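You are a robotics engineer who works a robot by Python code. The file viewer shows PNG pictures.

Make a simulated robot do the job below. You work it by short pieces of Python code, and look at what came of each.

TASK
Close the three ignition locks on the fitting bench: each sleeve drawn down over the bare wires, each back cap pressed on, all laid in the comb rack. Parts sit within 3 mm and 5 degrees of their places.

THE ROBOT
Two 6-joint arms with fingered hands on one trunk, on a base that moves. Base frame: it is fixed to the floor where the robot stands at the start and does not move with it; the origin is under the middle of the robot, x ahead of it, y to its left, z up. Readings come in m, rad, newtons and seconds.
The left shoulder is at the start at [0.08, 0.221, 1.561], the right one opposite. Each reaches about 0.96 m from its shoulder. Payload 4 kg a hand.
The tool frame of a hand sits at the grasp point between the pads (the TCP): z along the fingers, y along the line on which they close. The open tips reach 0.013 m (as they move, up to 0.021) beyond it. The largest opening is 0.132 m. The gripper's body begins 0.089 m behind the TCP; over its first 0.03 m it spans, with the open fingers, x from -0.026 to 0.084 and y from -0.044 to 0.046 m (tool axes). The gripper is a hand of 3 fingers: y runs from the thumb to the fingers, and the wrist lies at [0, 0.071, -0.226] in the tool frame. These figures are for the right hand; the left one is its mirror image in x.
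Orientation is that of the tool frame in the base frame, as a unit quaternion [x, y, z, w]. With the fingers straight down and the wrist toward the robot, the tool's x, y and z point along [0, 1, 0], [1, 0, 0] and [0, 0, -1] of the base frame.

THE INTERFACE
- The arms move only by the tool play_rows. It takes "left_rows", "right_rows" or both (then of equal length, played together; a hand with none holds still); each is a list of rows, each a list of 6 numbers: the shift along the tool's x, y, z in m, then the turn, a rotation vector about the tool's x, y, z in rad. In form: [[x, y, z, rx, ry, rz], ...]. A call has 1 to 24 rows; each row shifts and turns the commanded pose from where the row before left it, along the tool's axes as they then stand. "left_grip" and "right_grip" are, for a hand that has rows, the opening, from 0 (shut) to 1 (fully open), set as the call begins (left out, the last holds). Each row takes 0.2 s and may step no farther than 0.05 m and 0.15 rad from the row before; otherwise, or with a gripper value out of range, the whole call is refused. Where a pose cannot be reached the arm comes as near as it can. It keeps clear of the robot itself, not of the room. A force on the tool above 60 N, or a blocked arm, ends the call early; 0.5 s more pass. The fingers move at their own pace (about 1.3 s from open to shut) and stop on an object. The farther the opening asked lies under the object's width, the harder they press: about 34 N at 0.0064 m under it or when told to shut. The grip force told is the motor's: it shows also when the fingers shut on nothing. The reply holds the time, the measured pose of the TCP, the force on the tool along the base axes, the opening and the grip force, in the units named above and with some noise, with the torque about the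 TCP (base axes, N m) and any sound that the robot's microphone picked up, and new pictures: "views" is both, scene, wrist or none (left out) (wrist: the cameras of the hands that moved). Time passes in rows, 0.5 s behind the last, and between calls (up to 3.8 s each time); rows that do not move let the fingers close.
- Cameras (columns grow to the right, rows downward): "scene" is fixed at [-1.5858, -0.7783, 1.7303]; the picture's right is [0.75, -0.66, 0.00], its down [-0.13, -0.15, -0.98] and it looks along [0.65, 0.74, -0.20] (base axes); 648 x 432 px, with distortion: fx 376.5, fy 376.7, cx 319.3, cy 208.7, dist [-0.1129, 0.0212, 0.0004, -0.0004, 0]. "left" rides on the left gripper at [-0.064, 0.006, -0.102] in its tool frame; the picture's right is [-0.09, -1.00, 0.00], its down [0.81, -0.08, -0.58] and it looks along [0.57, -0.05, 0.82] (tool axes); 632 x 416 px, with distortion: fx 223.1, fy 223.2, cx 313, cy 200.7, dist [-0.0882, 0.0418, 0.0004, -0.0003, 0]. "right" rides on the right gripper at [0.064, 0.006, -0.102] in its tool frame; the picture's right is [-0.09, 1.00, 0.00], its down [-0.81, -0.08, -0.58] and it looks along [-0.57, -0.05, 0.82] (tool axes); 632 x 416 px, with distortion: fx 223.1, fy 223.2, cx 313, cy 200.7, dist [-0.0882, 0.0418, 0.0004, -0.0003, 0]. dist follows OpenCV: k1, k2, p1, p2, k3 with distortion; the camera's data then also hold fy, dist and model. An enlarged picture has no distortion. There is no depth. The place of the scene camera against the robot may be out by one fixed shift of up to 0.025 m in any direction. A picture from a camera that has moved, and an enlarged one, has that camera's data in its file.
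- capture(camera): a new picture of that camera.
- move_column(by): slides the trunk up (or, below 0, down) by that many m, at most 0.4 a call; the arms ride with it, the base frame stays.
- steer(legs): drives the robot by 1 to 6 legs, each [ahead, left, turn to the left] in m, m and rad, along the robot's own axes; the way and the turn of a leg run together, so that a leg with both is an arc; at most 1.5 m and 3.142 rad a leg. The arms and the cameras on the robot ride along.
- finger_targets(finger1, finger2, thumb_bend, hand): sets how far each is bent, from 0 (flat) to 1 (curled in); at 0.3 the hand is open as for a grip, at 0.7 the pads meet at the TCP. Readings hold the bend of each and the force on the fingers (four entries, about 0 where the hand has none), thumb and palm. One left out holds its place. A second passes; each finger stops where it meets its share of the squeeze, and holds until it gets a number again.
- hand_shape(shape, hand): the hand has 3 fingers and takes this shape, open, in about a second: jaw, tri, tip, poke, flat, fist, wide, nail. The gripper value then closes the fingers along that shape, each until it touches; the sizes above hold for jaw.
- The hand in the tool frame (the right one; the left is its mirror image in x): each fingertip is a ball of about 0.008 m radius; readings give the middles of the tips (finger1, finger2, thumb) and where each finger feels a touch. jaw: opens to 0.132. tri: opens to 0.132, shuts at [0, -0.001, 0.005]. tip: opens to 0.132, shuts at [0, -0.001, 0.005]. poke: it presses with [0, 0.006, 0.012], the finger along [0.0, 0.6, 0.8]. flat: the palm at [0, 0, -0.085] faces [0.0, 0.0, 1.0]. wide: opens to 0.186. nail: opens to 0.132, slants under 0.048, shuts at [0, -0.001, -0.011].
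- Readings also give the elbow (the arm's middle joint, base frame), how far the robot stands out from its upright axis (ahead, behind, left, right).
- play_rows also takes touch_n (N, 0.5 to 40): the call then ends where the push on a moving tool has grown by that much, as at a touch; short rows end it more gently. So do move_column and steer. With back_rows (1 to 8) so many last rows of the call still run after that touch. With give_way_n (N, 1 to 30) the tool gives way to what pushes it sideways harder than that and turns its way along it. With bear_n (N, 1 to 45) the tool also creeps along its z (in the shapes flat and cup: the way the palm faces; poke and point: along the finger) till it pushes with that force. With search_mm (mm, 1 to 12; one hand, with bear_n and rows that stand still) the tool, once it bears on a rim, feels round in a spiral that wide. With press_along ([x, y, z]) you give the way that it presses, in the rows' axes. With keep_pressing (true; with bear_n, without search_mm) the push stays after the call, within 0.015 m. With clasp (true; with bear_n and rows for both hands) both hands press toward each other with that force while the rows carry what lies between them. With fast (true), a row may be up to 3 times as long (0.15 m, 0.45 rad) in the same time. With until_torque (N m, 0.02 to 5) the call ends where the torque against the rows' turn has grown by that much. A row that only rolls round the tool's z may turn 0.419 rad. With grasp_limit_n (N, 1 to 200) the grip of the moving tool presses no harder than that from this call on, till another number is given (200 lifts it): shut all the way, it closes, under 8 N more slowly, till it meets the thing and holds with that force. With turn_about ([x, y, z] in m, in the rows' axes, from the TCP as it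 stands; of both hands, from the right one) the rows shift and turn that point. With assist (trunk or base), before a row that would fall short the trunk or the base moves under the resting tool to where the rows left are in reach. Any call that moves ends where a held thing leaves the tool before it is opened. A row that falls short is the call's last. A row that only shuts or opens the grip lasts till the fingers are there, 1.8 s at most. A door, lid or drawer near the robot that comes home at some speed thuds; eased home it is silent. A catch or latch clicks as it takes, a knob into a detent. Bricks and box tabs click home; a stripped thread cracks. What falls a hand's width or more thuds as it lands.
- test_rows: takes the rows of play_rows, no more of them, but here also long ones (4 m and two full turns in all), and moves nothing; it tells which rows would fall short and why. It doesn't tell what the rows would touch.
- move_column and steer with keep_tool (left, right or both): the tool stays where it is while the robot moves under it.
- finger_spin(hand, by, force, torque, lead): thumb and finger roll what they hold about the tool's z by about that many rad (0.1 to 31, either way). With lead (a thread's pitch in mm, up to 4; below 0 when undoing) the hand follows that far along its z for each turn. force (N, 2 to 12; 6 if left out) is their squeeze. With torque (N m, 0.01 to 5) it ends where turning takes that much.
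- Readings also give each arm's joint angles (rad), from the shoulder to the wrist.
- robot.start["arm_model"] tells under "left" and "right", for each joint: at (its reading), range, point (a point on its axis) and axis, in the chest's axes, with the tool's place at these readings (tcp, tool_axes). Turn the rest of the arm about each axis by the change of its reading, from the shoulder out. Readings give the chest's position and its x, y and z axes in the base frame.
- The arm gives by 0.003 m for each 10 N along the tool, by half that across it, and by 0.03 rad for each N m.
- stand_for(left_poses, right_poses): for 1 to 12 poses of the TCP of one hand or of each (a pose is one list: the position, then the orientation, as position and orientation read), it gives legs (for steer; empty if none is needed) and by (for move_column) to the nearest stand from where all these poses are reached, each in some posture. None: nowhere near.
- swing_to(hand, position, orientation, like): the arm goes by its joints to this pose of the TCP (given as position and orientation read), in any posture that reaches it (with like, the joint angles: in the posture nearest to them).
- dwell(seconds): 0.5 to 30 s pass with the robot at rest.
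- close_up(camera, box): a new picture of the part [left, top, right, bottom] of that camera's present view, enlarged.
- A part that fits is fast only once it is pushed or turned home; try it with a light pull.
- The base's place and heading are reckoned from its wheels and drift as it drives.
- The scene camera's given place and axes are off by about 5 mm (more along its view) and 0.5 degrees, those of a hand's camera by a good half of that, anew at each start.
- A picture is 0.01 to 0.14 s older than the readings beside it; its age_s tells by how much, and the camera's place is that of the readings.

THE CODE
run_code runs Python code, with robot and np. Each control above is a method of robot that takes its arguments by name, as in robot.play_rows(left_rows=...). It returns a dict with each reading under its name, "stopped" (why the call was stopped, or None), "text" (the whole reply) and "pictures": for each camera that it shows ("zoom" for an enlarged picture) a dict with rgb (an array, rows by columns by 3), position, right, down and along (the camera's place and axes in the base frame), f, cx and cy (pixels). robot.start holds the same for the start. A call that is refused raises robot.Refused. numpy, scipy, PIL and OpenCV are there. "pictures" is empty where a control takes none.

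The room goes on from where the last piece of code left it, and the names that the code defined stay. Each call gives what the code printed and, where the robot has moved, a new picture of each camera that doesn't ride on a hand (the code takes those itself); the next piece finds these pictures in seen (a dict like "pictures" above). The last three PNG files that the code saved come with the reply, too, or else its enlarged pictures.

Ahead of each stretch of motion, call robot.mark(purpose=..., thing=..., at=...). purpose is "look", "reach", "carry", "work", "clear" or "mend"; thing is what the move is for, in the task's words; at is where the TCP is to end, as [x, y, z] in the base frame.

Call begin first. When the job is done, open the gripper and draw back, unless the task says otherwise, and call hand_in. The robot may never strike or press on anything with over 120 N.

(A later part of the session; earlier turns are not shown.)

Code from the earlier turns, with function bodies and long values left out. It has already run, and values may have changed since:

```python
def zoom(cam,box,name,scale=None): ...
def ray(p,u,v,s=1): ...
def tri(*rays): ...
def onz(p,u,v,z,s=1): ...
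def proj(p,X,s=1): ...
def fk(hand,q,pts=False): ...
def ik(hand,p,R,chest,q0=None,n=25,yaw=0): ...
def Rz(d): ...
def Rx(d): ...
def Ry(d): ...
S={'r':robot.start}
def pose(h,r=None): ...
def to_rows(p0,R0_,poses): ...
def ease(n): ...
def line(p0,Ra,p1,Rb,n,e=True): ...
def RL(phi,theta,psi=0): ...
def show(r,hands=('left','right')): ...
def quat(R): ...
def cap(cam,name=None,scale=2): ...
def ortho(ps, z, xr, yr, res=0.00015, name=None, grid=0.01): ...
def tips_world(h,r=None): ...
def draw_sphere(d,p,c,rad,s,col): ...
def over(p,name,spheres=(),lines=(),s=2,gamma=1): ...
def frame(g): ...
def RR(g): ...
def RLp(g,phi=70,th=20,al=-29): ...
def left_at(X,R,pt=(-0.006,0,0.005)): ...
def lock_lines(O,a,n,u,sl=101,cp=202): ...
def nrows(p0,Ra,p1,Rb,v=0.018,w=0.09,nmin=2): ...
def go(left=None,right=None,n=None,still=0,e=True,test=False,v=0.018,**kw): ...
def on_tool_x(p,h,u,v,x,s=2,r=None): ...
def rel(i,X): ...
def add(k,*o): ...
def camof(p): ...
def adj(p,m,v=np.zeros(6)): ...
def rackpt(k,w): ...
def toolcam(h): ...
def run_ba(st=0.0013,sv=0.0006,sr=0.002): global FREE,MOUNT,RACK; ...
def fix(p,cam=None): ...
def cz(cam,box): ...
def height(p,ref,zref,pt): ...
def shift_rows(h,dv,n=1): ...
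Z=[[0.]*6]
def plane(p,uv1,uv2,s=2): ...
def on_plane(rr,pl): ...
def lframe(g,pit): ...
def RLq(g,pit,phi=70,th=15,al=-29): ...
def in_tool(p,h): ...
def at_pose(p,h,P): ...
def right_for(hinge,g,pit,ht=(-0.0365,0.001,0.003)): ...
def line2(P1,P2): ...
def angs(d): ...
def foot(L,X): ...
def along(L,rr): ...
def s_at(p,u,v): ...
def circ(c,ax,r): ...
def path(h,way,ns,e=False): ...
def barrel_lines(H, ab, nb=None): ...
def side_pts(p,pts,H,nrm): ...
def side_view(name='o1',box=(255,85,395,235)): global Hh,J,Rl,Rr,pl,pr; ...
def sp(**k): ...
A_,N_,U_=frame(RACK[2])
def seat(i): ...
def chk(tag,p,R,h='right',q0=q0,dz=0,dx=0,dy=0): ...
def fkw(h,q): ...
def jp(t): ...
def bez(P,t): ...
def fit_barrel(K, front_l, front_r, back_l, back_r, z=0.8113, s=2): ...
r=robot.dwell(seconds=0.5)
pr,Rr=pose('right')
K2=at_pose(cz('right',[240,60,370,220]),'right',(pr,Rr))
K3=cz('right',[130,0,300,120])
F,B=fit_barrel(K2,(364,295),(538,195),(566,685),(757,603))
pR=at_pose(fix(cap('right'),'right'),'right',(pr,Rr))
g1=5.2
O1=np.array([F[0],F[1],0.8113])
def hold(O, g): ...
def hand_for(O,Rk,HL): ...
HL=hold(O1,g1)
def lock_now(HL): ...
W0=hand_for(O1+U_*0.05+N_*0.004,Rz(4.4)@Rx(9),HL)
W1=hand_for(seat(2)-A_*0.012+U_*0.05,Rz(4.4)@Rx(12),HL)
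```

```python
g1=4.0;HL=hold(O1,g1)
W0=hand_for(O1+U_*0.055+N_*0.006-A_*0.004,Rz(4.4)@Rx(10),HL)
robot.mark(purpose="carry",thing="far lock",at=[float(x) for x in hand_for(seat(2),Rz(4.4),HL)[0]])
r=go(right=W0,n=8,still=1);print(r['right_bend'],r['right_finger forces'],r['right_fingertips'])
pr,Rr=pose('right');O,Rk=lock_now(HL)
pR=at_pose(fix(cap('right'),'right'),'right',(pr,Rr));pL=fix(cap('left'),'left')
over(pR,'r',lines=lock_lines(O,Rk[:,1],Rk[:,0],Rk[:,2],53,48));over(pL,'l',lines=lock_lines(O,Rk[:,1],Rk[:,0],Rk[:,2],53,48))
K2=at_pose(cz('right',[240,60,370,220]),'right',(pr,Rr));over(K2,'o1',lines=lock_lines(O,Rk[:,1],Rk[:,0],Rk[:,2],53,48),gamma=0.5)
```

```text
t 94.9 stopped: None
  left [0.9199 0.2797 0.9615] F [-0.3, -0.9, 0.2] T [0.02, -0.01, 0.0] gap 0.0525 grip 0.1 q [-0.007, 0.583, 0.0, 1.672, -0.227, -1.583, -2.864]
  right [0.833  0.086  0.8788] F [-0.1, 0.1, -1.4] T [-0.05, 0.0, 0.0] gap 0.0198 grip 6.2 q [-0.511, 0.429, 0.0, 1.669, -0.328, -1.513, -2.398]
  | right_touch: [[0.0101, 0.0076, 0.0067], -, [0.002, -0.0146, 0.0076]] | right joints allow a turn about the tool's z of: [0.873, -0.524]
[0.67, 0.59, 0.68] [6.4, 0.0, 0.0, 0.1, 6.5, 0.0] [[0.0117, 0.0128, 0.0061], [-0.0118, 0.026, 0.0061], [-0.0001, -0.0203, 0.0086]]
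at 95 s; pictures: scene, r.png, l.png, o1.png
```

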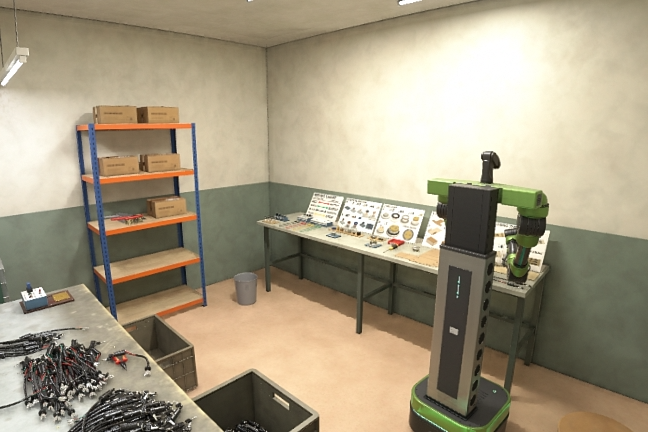

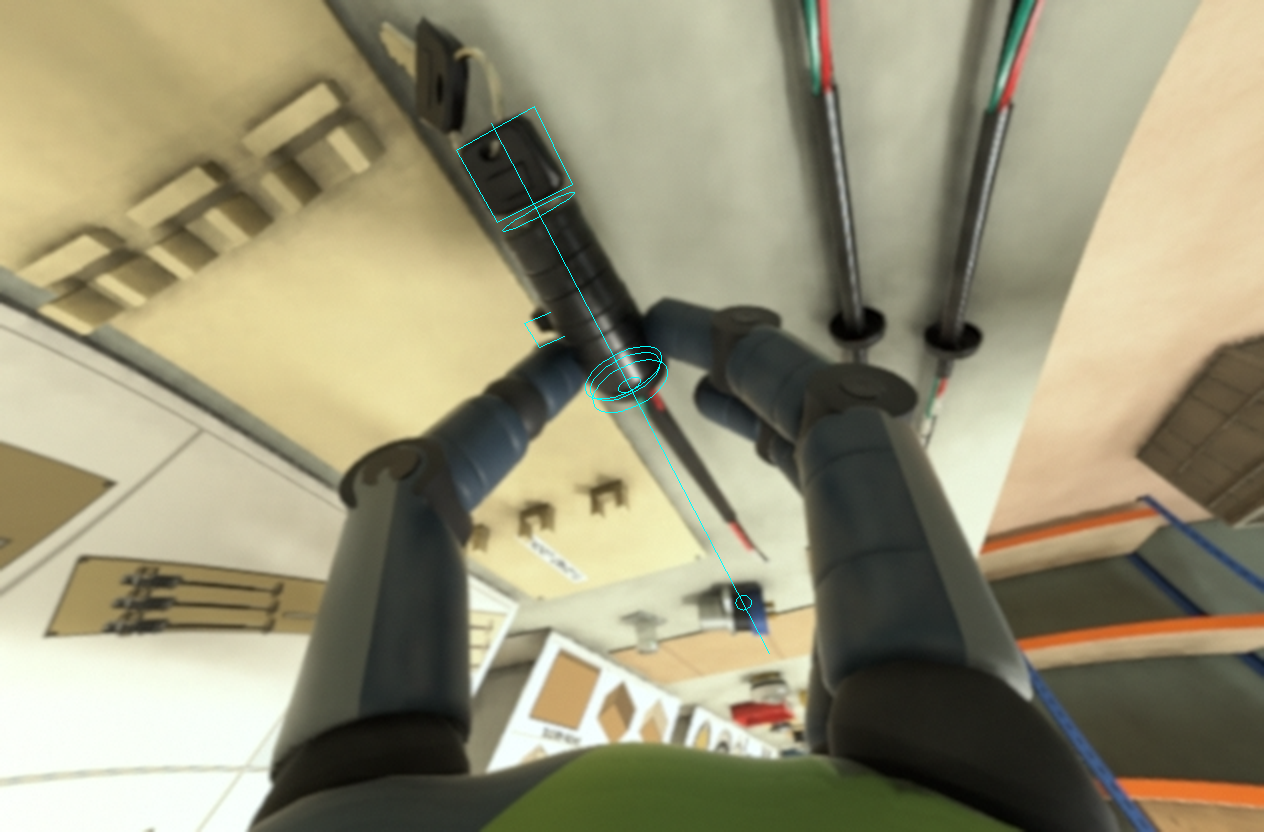

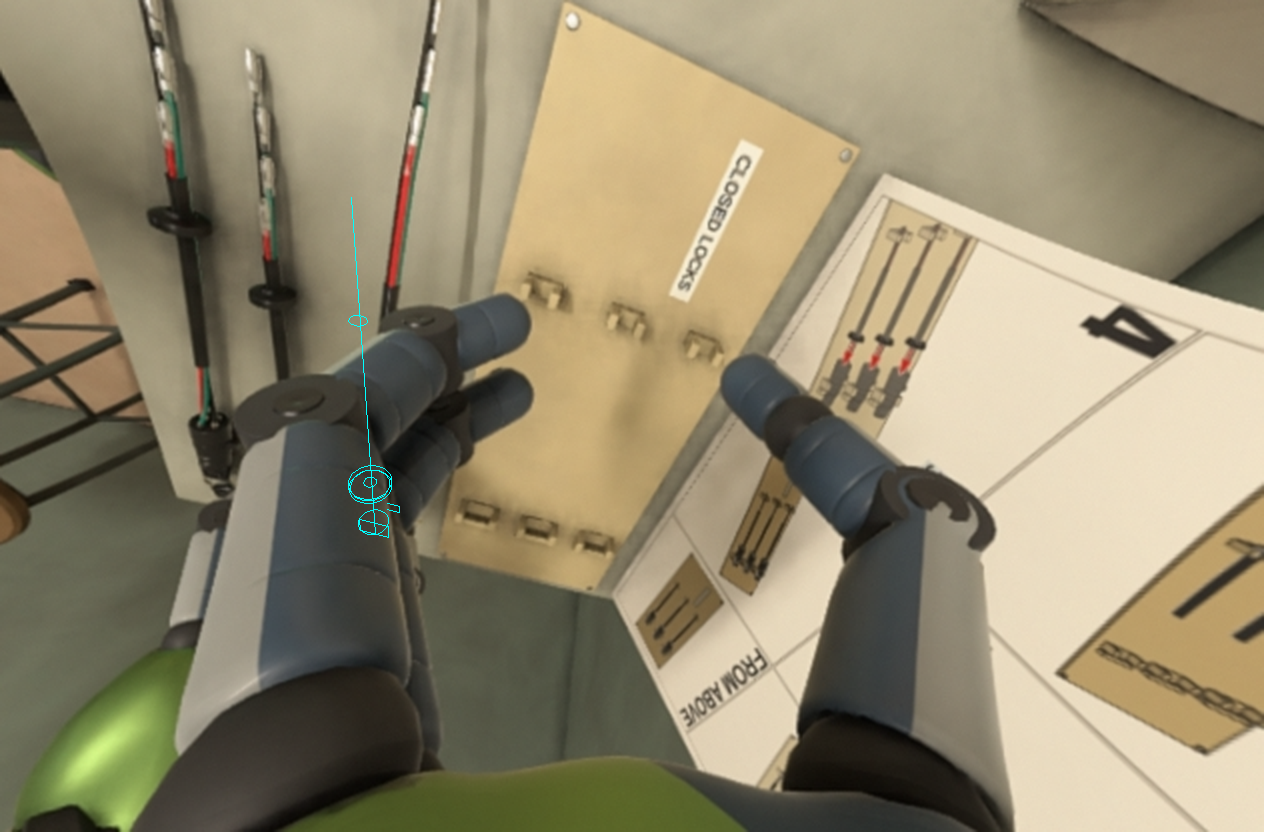

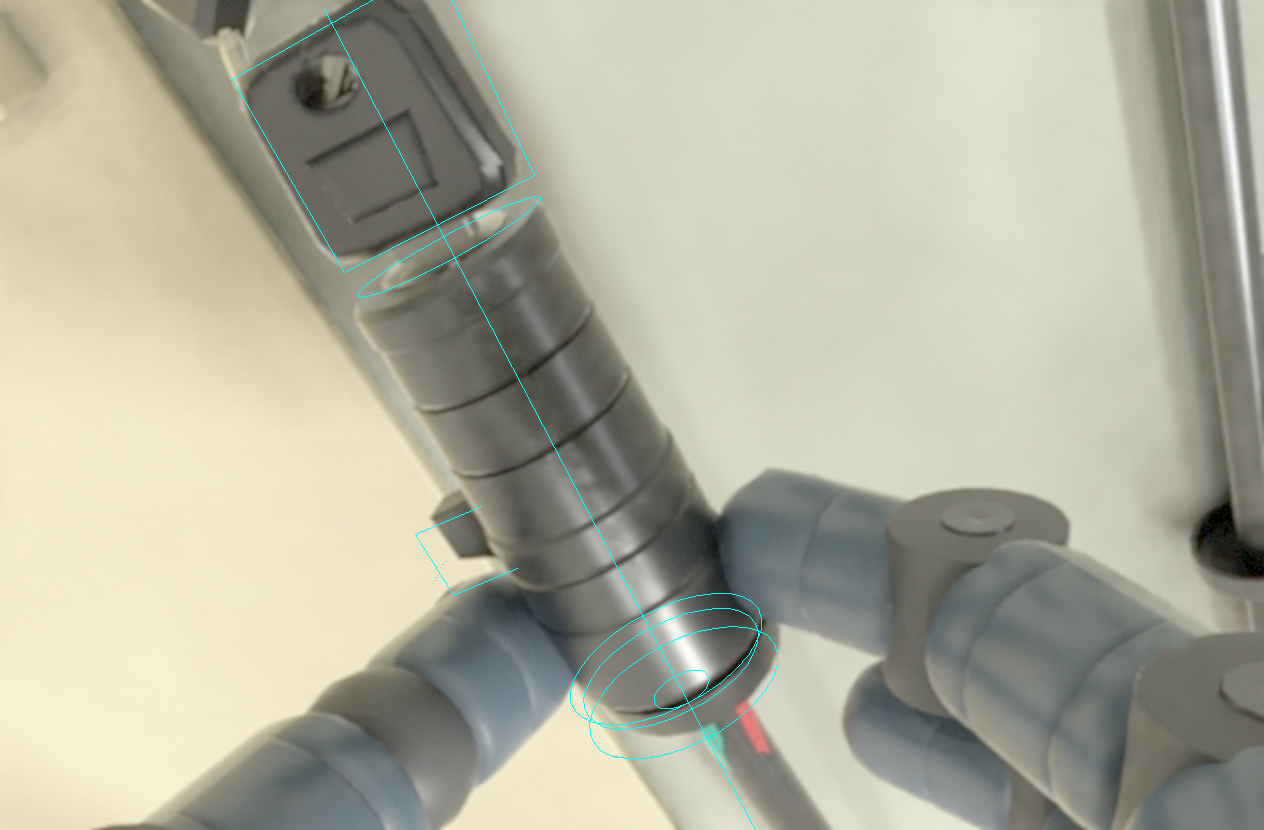

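```python
Ld=line2(plane(pR,(655,400),(750,547)),plane(pL,(391,290),(412,150)));print(Ld,angs(Ld[1]))
for y in (0.09,0.235,0.35): print(Ld[0]+Ld[1]*(y-Ld[0][1])/Ld[1][1])
print('hinge by hand',O+Rk[:,1]*0.0485)
print(tri(ray(pR,734,520,2),ray(pL,392,287,2)))
```

```text
(array([ 0.8394, -0.0007,  0.8848]), array([-0.0883,  0.9855, -0.145 ])) (5.12, -8.34)
[0.8313 0.09   0.8715]
[0.8183 0.235  0.8501]
[0.808  0.35   0.8332]
hinge by hand [0.8344 0.09   0.8729]
(array([0.8196, 0.2179, 0.8549]), [0.0013, 0.0013])
at 95 s; pictures: none, as the robot has not moved
```

```python
Rk1=Rz(4.4-0.7)@Rx(11)
O_t=seat(2)-A_*0.006+U_*0.045
pts=[hand_for(bez([O,O+[0.01,-0.045,0.004],O_t+[-0.06,-0.008,0.012],O_t],t),Rz(4.4-0.7*t)@Rx(10+t),HL) for t in ease(14)]
r=robot.play_rows(right_rows=to_rows(pr,Rr,pts)+Z);show(r,['right']);print(r['right_bend'],r['right_finger forces'])
pr,Rr=pose('right');O,Rk=lock_now(HL)
pR=at_pose(fix(cap('right'),'right'),'right',(pr,Rr));pL=fix(cap('left'),'left')
def rack_lines(i):
    c='NMF'[i];L=[]
    for k in ('t','f'):
        a,b=rackpt(k+c+'1',RACK),rackpt(k+c+'2',RACK)
        if k=='t': a[2]=b[2]=0.820
        L.append([a,b])
    L.append([seat(i),seat(i)+A_*0.3]);return L
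over(pR,'r',lines=rack_lines(2));over(pL,'l',lines=rack_lines(2))
```

```text
t 98.1 stopped: None
  right [1.0039 0.0527 0.8766] F [0.6, 0.1, -0.3] T [-0.03, -0.03, 0.04] gap 0.0198 grip 6.2 q [-0.333, 0.829, 0.0, 0.958, -0.241, -1.164, -2.449]
  | right_touch: [[0.0099, 0.0084, 0.0069], -, [0.0019, -0.0141, 0.0054]] | right joints allow a turn about the tool's z of: [0.698, -0.349]
[0.67, 0.59, 0.68] [6.3, 0.0, 0.0, 0.1, 6.5, 0.1]
at 98 s; pictures: scene, r.png, l.png
```

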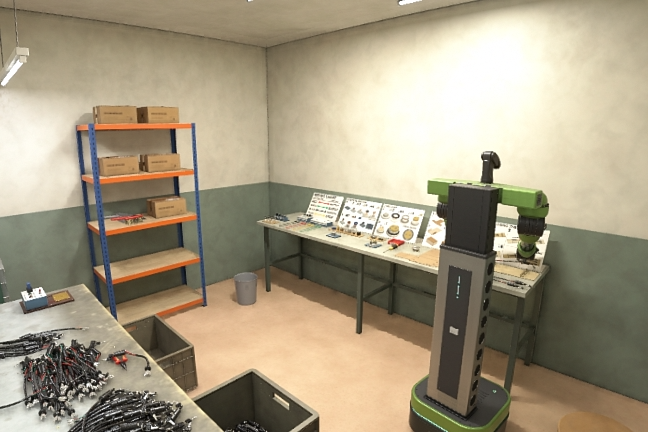

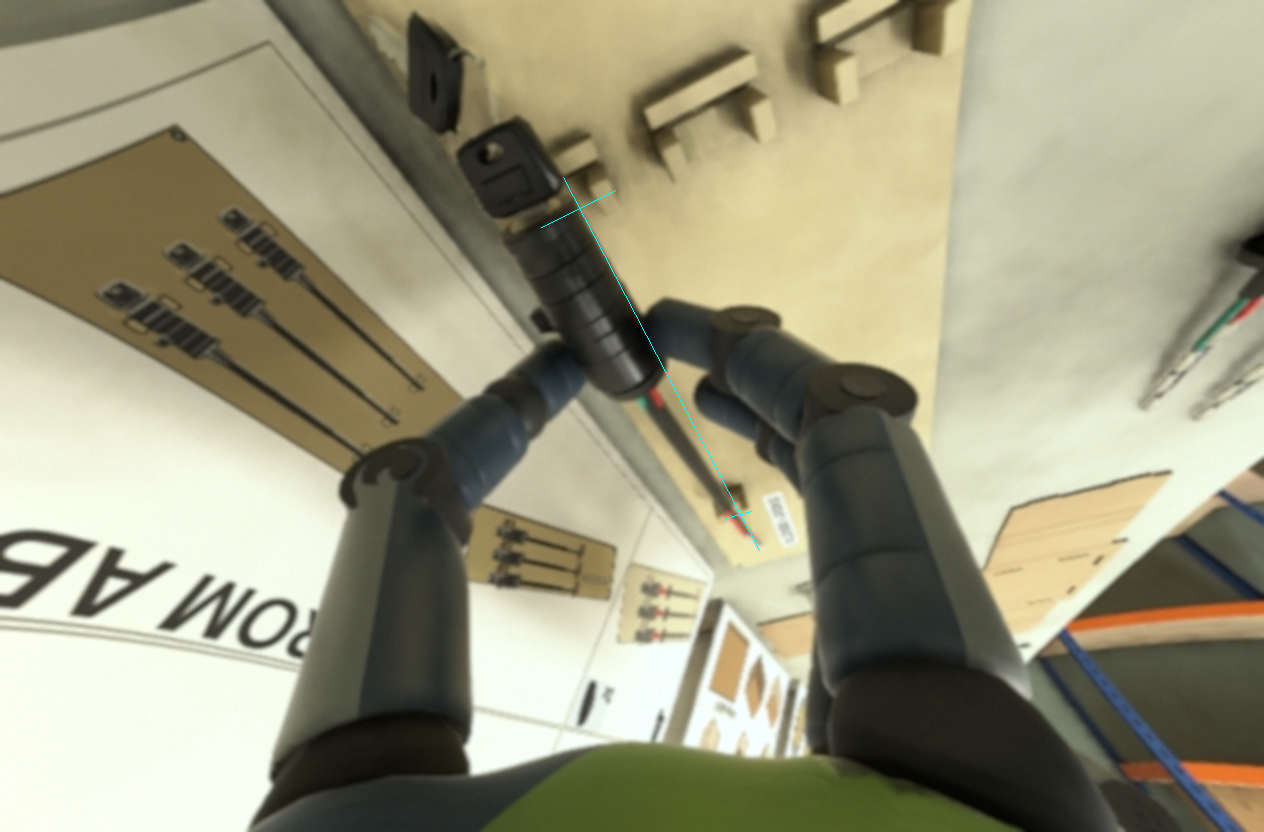

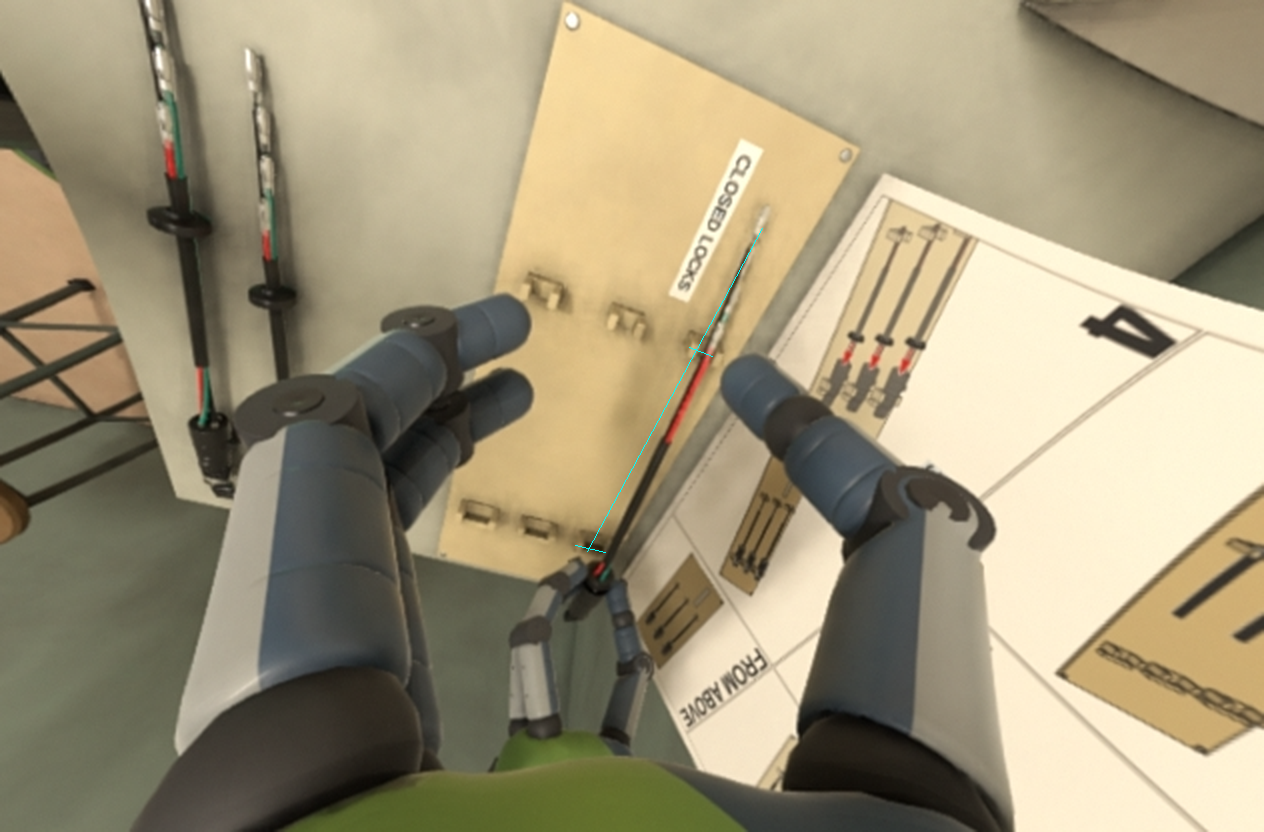

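```python
KL=cz('left',[265,265,335,325]);over(KL,'o1',gamma=0.6)
KL2=cz('left',[320,90,410,230]);over(KL2,'o2',lines=rack_lines(2))
KR=at_pose(cz('right',[310,180,410,290]),'right',(pr,Rr));over(KR,'o3',lines=rack_lines(2))
```

```text
at 98 s; pictures: o1.png, o2.png, o3.png
```

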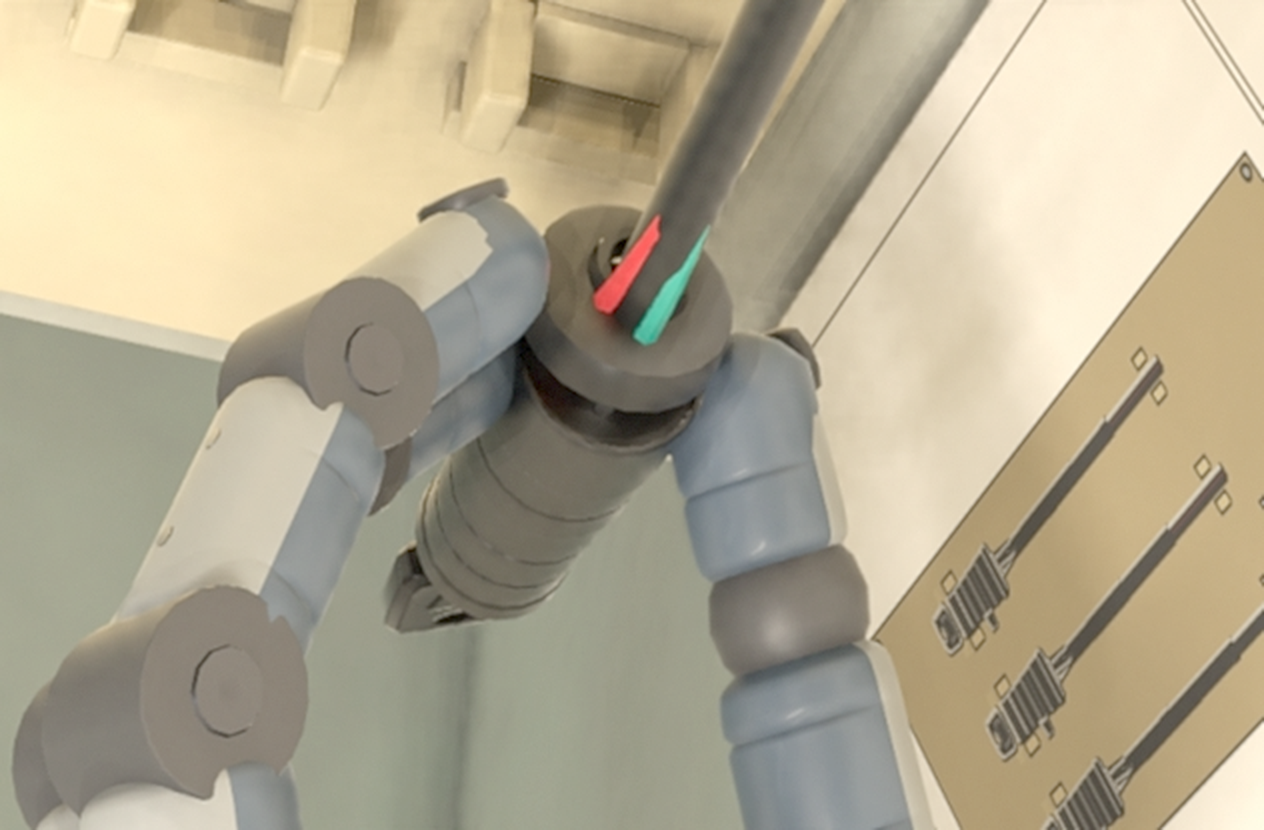

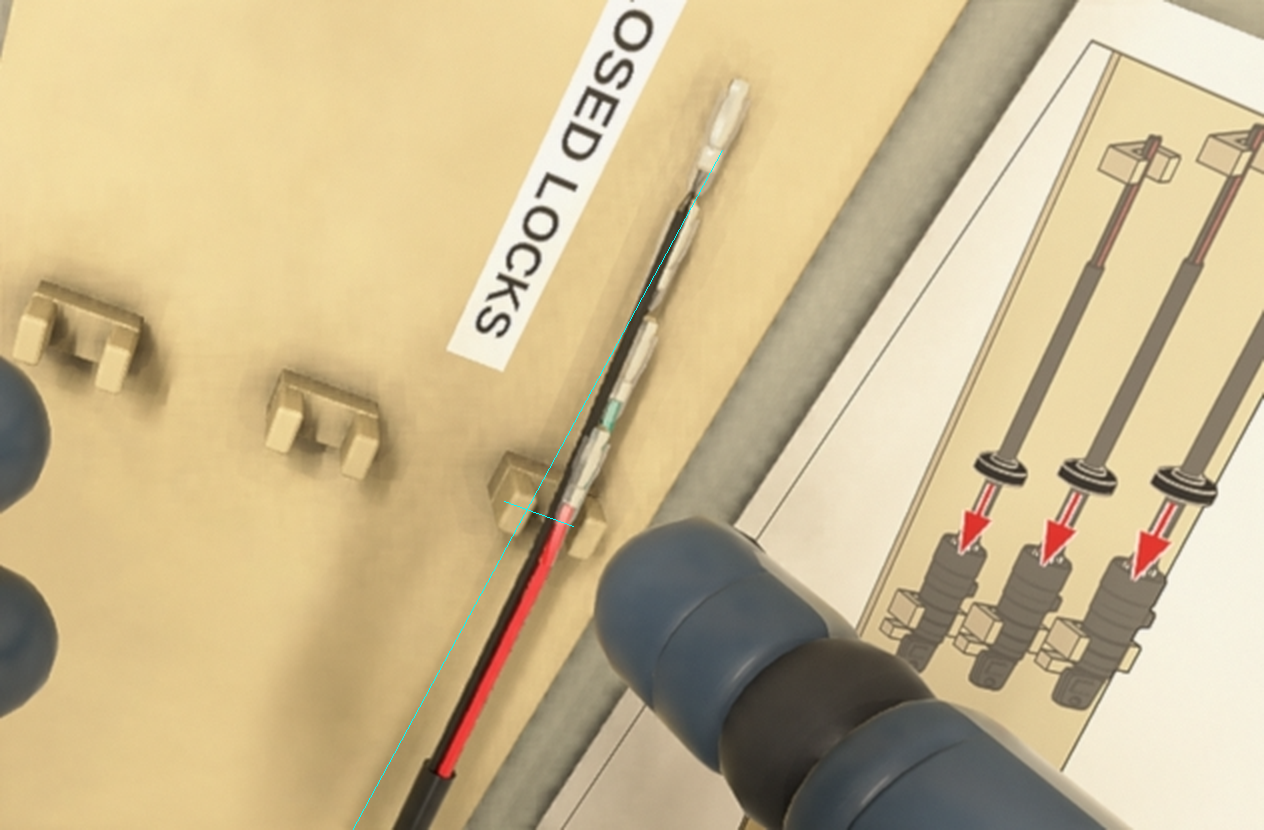

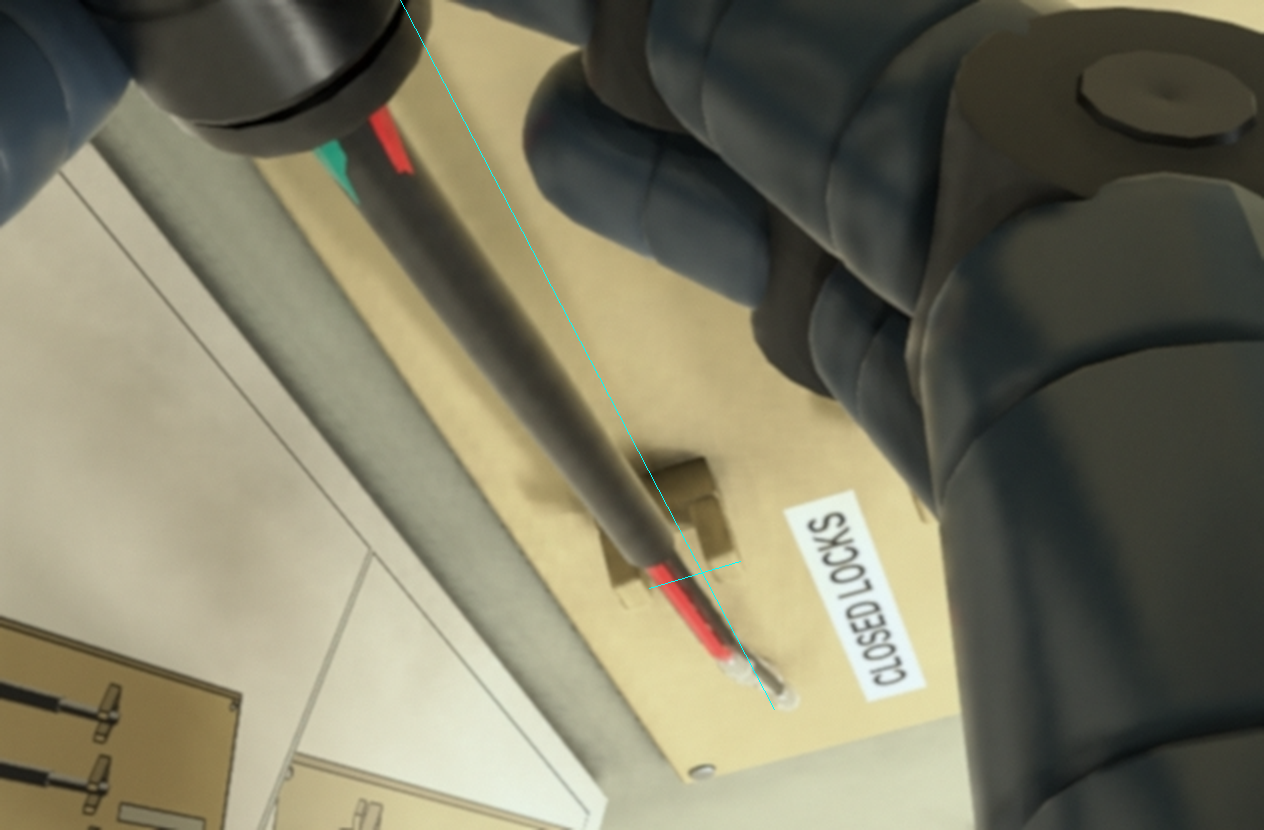

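```python
f1=tri(ray(KL2,518,512,2),ray(KR,722,568,2));f2=tri(ray(KL2,587,537,2),ray(KR,632,595,2));print(f1,f2)
FF=np.array([A_,N_,U_])
def inseat(X,i=2): return (FF@(np.array(X)-seat(i))*1e3).round(1)
for nm,K_,pts in (('L',KL2,((518,512),(587,537),(283,432),(360,457),(32,338),(115,368))),('R',KR,((722,568),(632,595)))):
    print(nm,[inseat(onz(K_,*p,0.8243,2)) for p in pts])
print(inseat(f1[0]),inseat(f2[0]))
Ld=line2(plane(KL2,(437,770),(738,85)),plane(KR,(365,150),(655,560)));print(angs(Ld[1]))
for s_ in (0.042,0.18,0.223,0.31): print(inseat(Ld[0]+Ld[1]*(s_-(Ld[0]-seat(2))@A_)/(Ld[1]@A_)))
t=tri(ray(KL2,738,85,2),ray(KR,787,700,2));print('tip',inseat(t[0]),t[1])
t=tri(ray(KL2,440,768,2),ray(KR,657,558,2));print('sleeve end',inseat(t[0]),t[1])
print('origin by hand',inseat(O),'hinge',inseat(O+Rk[:,1]*0.0485))
K2=at_pose(cz('right',[240,50,370,210]),'right',(pr,Rr));over(K2,'o1',lines=lock_lines(O,Rk[:,1],Rk[:,0],Rk[:,2],53,48)+rack_lines(2),gamma=0.6)
K3=at_pose(cz('right',[260,0,480,130]),'right',(pr,Rr));over(K3,'o2',lines=rack_lines(2)+rack_lines(1),gamma=0.8)
```

```text
(array([0.9854, 0.2382, 0.8249]), [0.0001, 0.0001]) (array([1.0016, 0.2395, 0.8252]), [0.0003, 0.0003])
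L [array([222. ,  -4.4,   7.8]), array([221.9,  12.1,   7.8]), array([221.2, -56.9,   7.8]), array([221.7, -40.3,   7.8]), array([ 222.1, -109.2,    7.8]), array([222.1, -92.5,   7.8])]
R [array([223.3,  -4.8,   7.8]), array([223.7,  11.4,   7.8])]
[222.3  -4.7   8.4] [222.3  11.4   8.7]
(-36.44, -64.62)
[ 42.  -97.7 347.3]
[180.   21.6 -37.2]
[ 223.    58.8 -156.9]
[ 310.   134.  -399.3]
tip [310.3  -1.8  -5.7] [0.0004, 0.0004]
sleeve end [170.1  -1.1  32.5] [0.0001, 0.0001]
origin by hand [-7.8  0.6 45. ] hinge [39.8  1.2 54.3]
at 98 s; pictures: o1.png, o2.png
```

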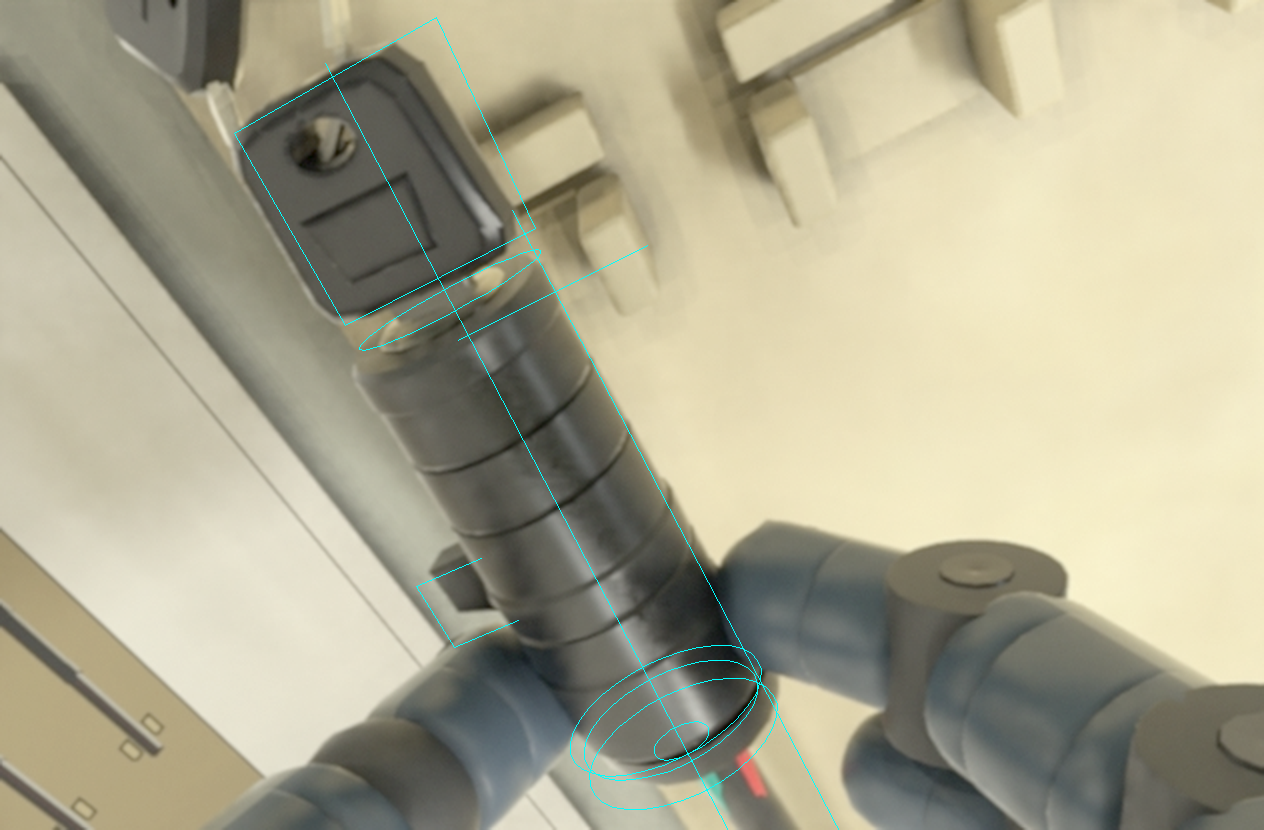

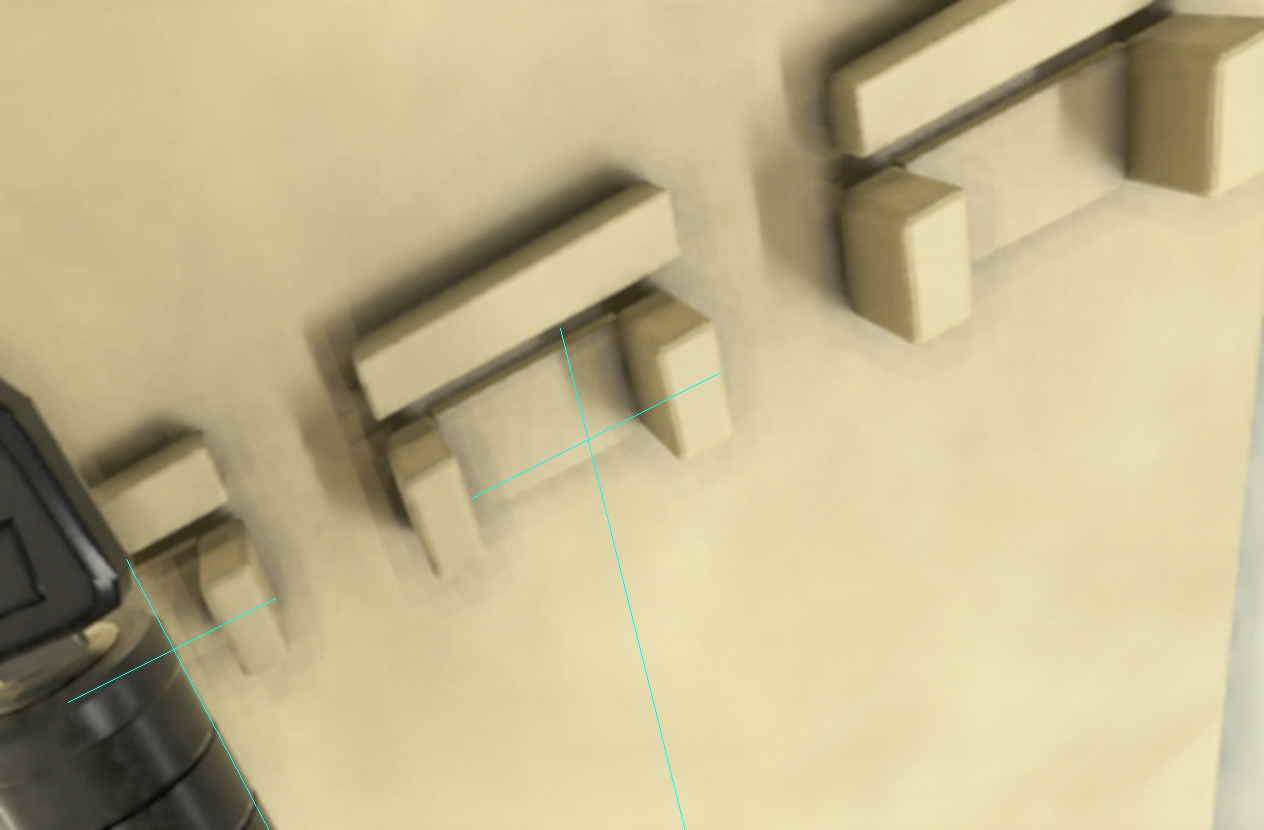

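```python
for nm,p,z in (('farT1',(245,620),.820),('midT1',(697,390),.820),('midT2',(447,512),.820),('nearT2',(942,262),.820),('midstop a',(378,418),.8122),('midstop b',(680,255),.8122),('farstop',(227,507),.8122),('midT1 front',(690,335),.82),('midT1 rear',(707,447),.82)):
    print(nm,inseat(onz(K3,*p,z,2)))
t=tri(ray(K3,245,620,2),ray(KL,497,122,2));print(inseat(t[0]),t[1])
t=tri(ray(K3,447,512,2),ray(KL,310,82,2));print(inseat(t[0]),t[1])
t=tri(ray(K3,697,390,2),ray(KL,95,35,2));print(inseat(t[0]),t[1])
# barrel front and cap by both cameras
t=tri(ray(K2,447,314,2),ray(KL,487,555,2));print('front',inseat(t[0]),t[1])
t=tri(ray(K2,660,700,2),ray(KL,613,372,2));print('back',inseat(t[0]),t[1])
```

```text
farT1 [10.7 -9.6  3.5]
midT1 [ 10.5 -62.9   3.5]
midT2 [ 10.1 -34.9   3.5]
nearT2 [ 10.1 -87.9   3.5]
midstop a [  0.4 -31.5  -4.3]
midstop b [  0.3 -65.5  -4.3]
farstop [  1.2 -12.4  -4.3]
midT1 front [  5.3 -63.2   3.5]
midT1 rear [ 16.3 -62.8   3.5]
[ 9.9 -9.7  5.9] [0.0002, 0.0002]
[  9.2 -34.7   6.1] [0.0001, 0.0001]
[  9.4 -62.5   6.7] [0.0003, 0.0003]
front [-9.2 -0.5 52.6] [0.0, 0.0]
back [37.   0.4 55.4] [0.0004, 0.0004]
at 98 s; pictures: none, as the robot has not moved
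```

```python
S0=seat(2).copy()
def seat(i): return S0+N_*(0.0040-(2-i)*0.05265)+A_*0.0002
def inseat(X,i=2): return (FF@(np.array(X)-seat(i))*1e3).round(1)
def sx(a,n,u,i=2): return seat(i)+(A_*a+N_*n+U_*u)/1e3
def rack_lines(i):
    return [[sx(10,-13.9,5.5,i),sx(10,13.9,5.5,i)],[sx(222.3,-8.2,8.3,i),sx(222.3,8.2,8.3,i)],[sx(0,0,0,i),sx(310,0,0,i)]]
Pw=S0+(A_*30.8+N_*0.25+U_*54.9)/1e3;PPk=Rr.T@(Pw-pr);print(PPk)
Rrel=(Rz(3.7)@Rx(11)).T@Rr
def hp(P,g,pit):
    R=Rz(g)@Rx(pit)@Rrel;return np.array(P)-R@PPk,R
r=go(right=hp(sx(41,-0.2,38),3.3,17),n=5,still=1)
pr,Rr=pose('right');print(inseat(pr+Rr@PPk))
KL2=cz('left',[320,90,410,230]);over(KL2,'o2',lines=rack_lines(2))
KR=at_pose(cz('right',[310,180,410,290]),'right',(pr,Rr));over(KR,'o3',lines=rack_lines(2))
KL=cz('left',[265,250,335,315]);over(KL,'o1',gamma=0.6,lines=rack_lines(2))
K2=at_pose(cz('right',[240,50,370,210]),'right',(pr,Rr))
```

```text
[ 0.0053 -0.0027  0.0041]
t 99.4 stopped: None
  left [0.9199 0.2796 0.9615] F [-0.1, 1.1, 0.4] T [-0.01, -0.01, 0.0] gap 0.0525 grip 0.1 q [-0.007, 0.581, 0.0, 1.674, -0.227, -1.585, -2.864]
  right [1.0054 0.0631 0.8601] F [0.9, 0.2, -0.7] T [-0.05, 0.02, -0.02] gap 0.0198 grip 6.3 q [-0.312, 0.826, 0.0, 0.908, -0.148, -1.089, -2.426]
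  | right_touch: [[0.0091, 0.008, 0.0068], -, [0.0015, -0.0137, 0.0073]] | right joints allow a turn about the tool's z of: [0.698, -0.349]
[41.4 -1.5 37.9]
at 99 s; pictures: scene, o2.png, o3.png, o1.png
```

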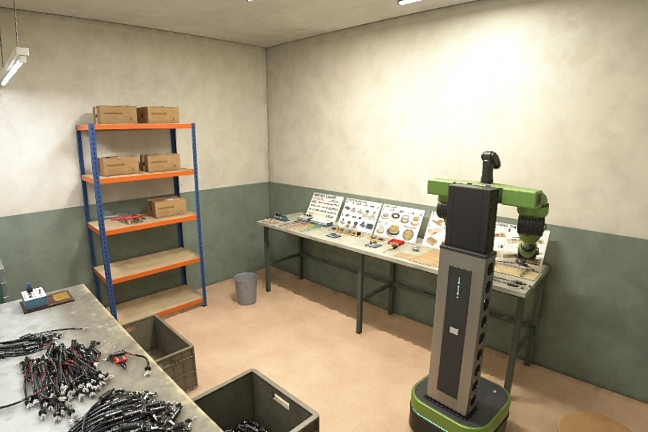

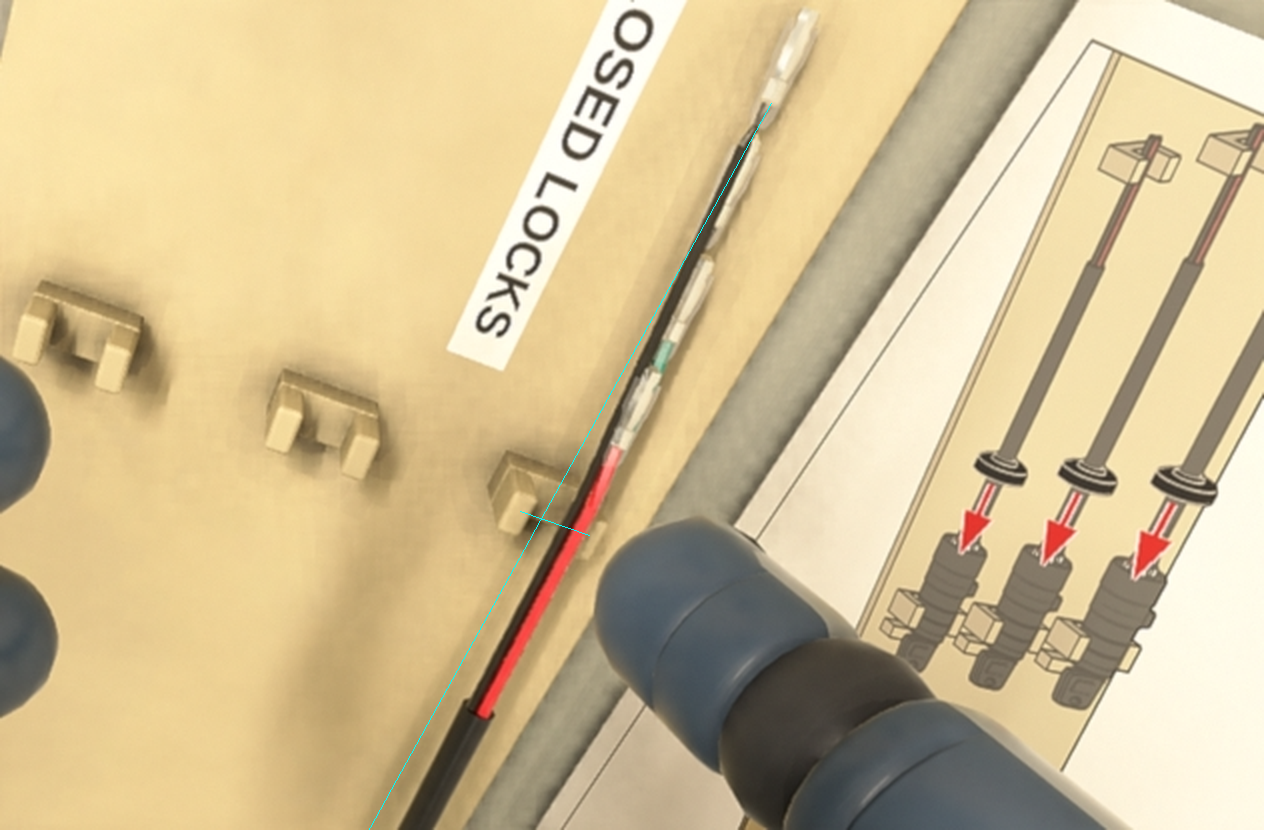

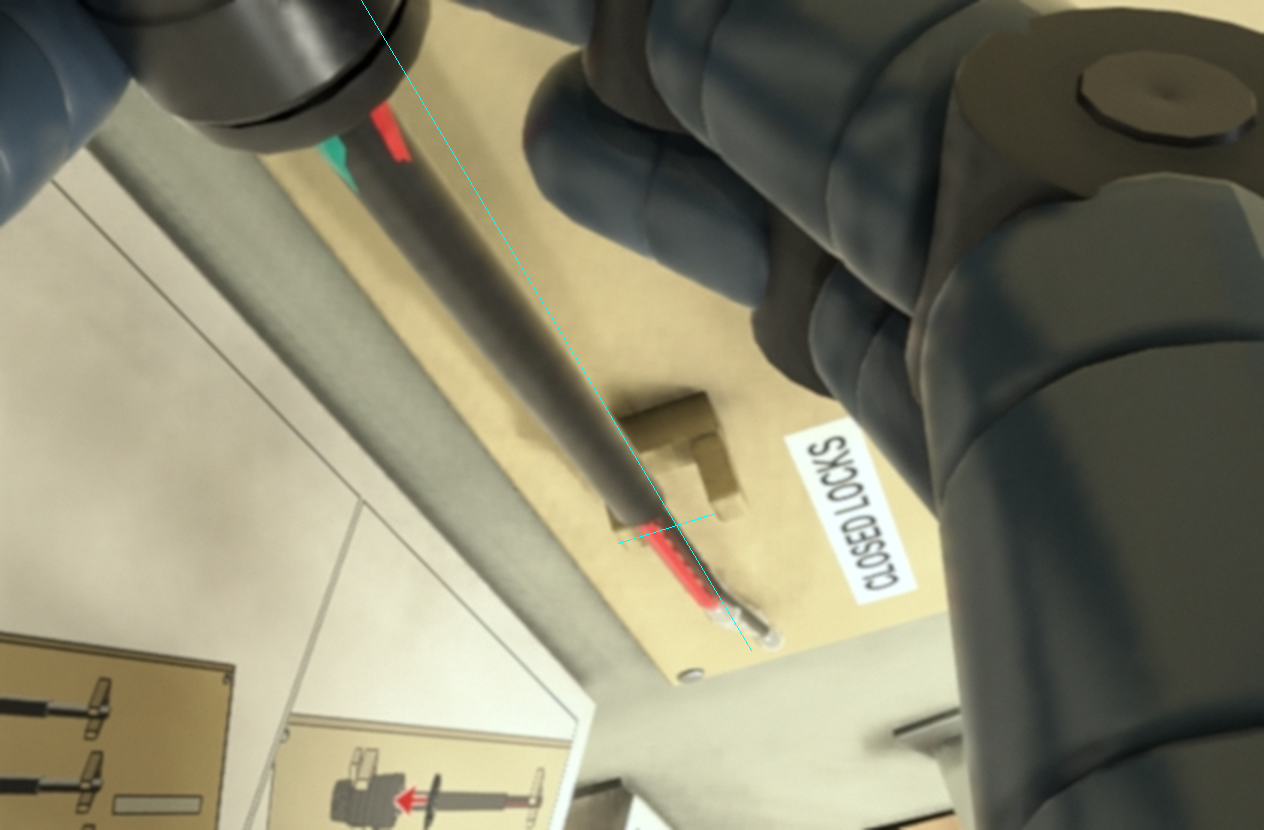

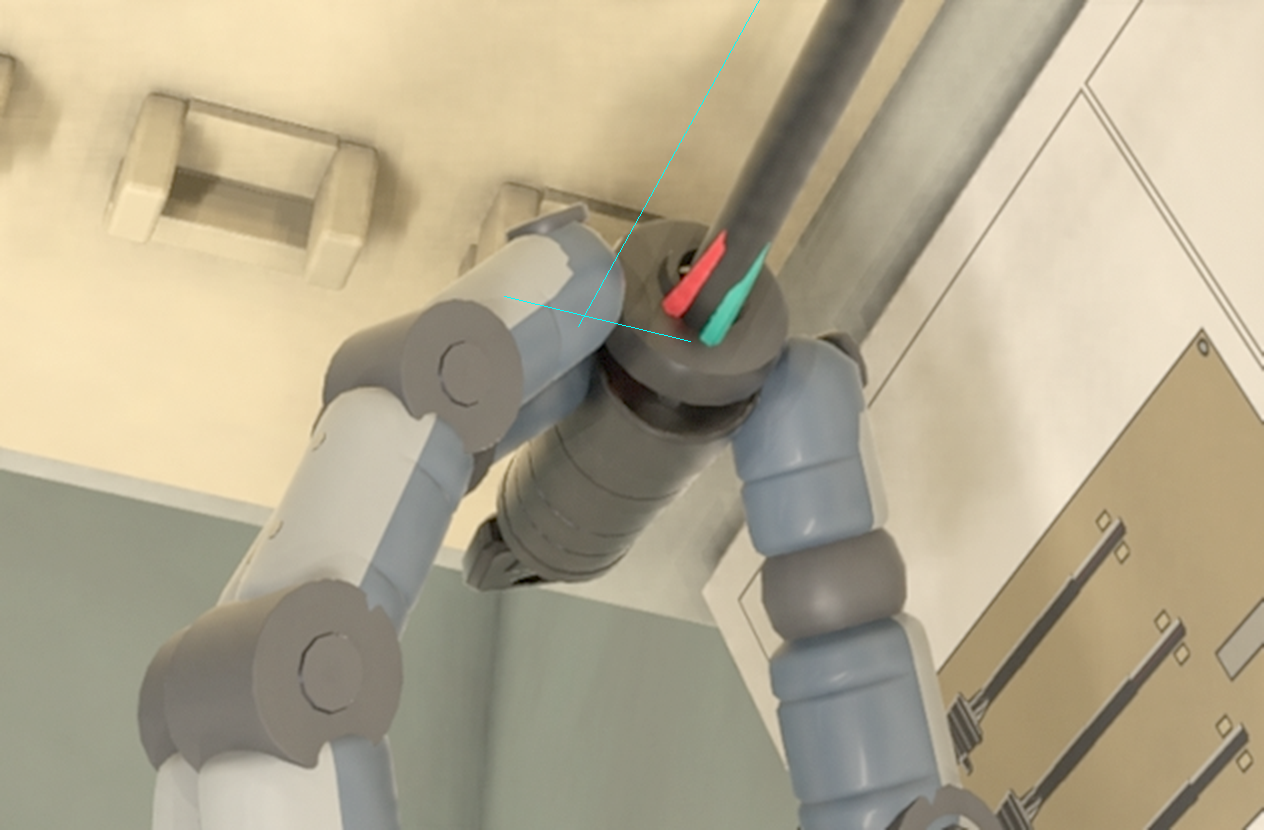

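```python
for nm,a,b in (('sleeve end',(480,710),(648-13,520+5)),('tip',(807,15),(770-13,640+5)),('red end',(608,447),(722-13,598+5))):
    t=tri(ray(KL2,*a,2),ray(KR,*b,2));print(nm,inseat(t[0]),t[1])
over(K2,'o1',lines=rack_lines(2),gamma=0.6)
```

```text
sleeve end [182.2  -0.5  24.5] [0.0002, 0.0002]
tip [324.6  -0.1  -6.1] [0.0001, 0.0001]
red end [244.2  -0.8  13.9] [0.0004, 0.0004]
at 99 s; pictures: o1.png
```

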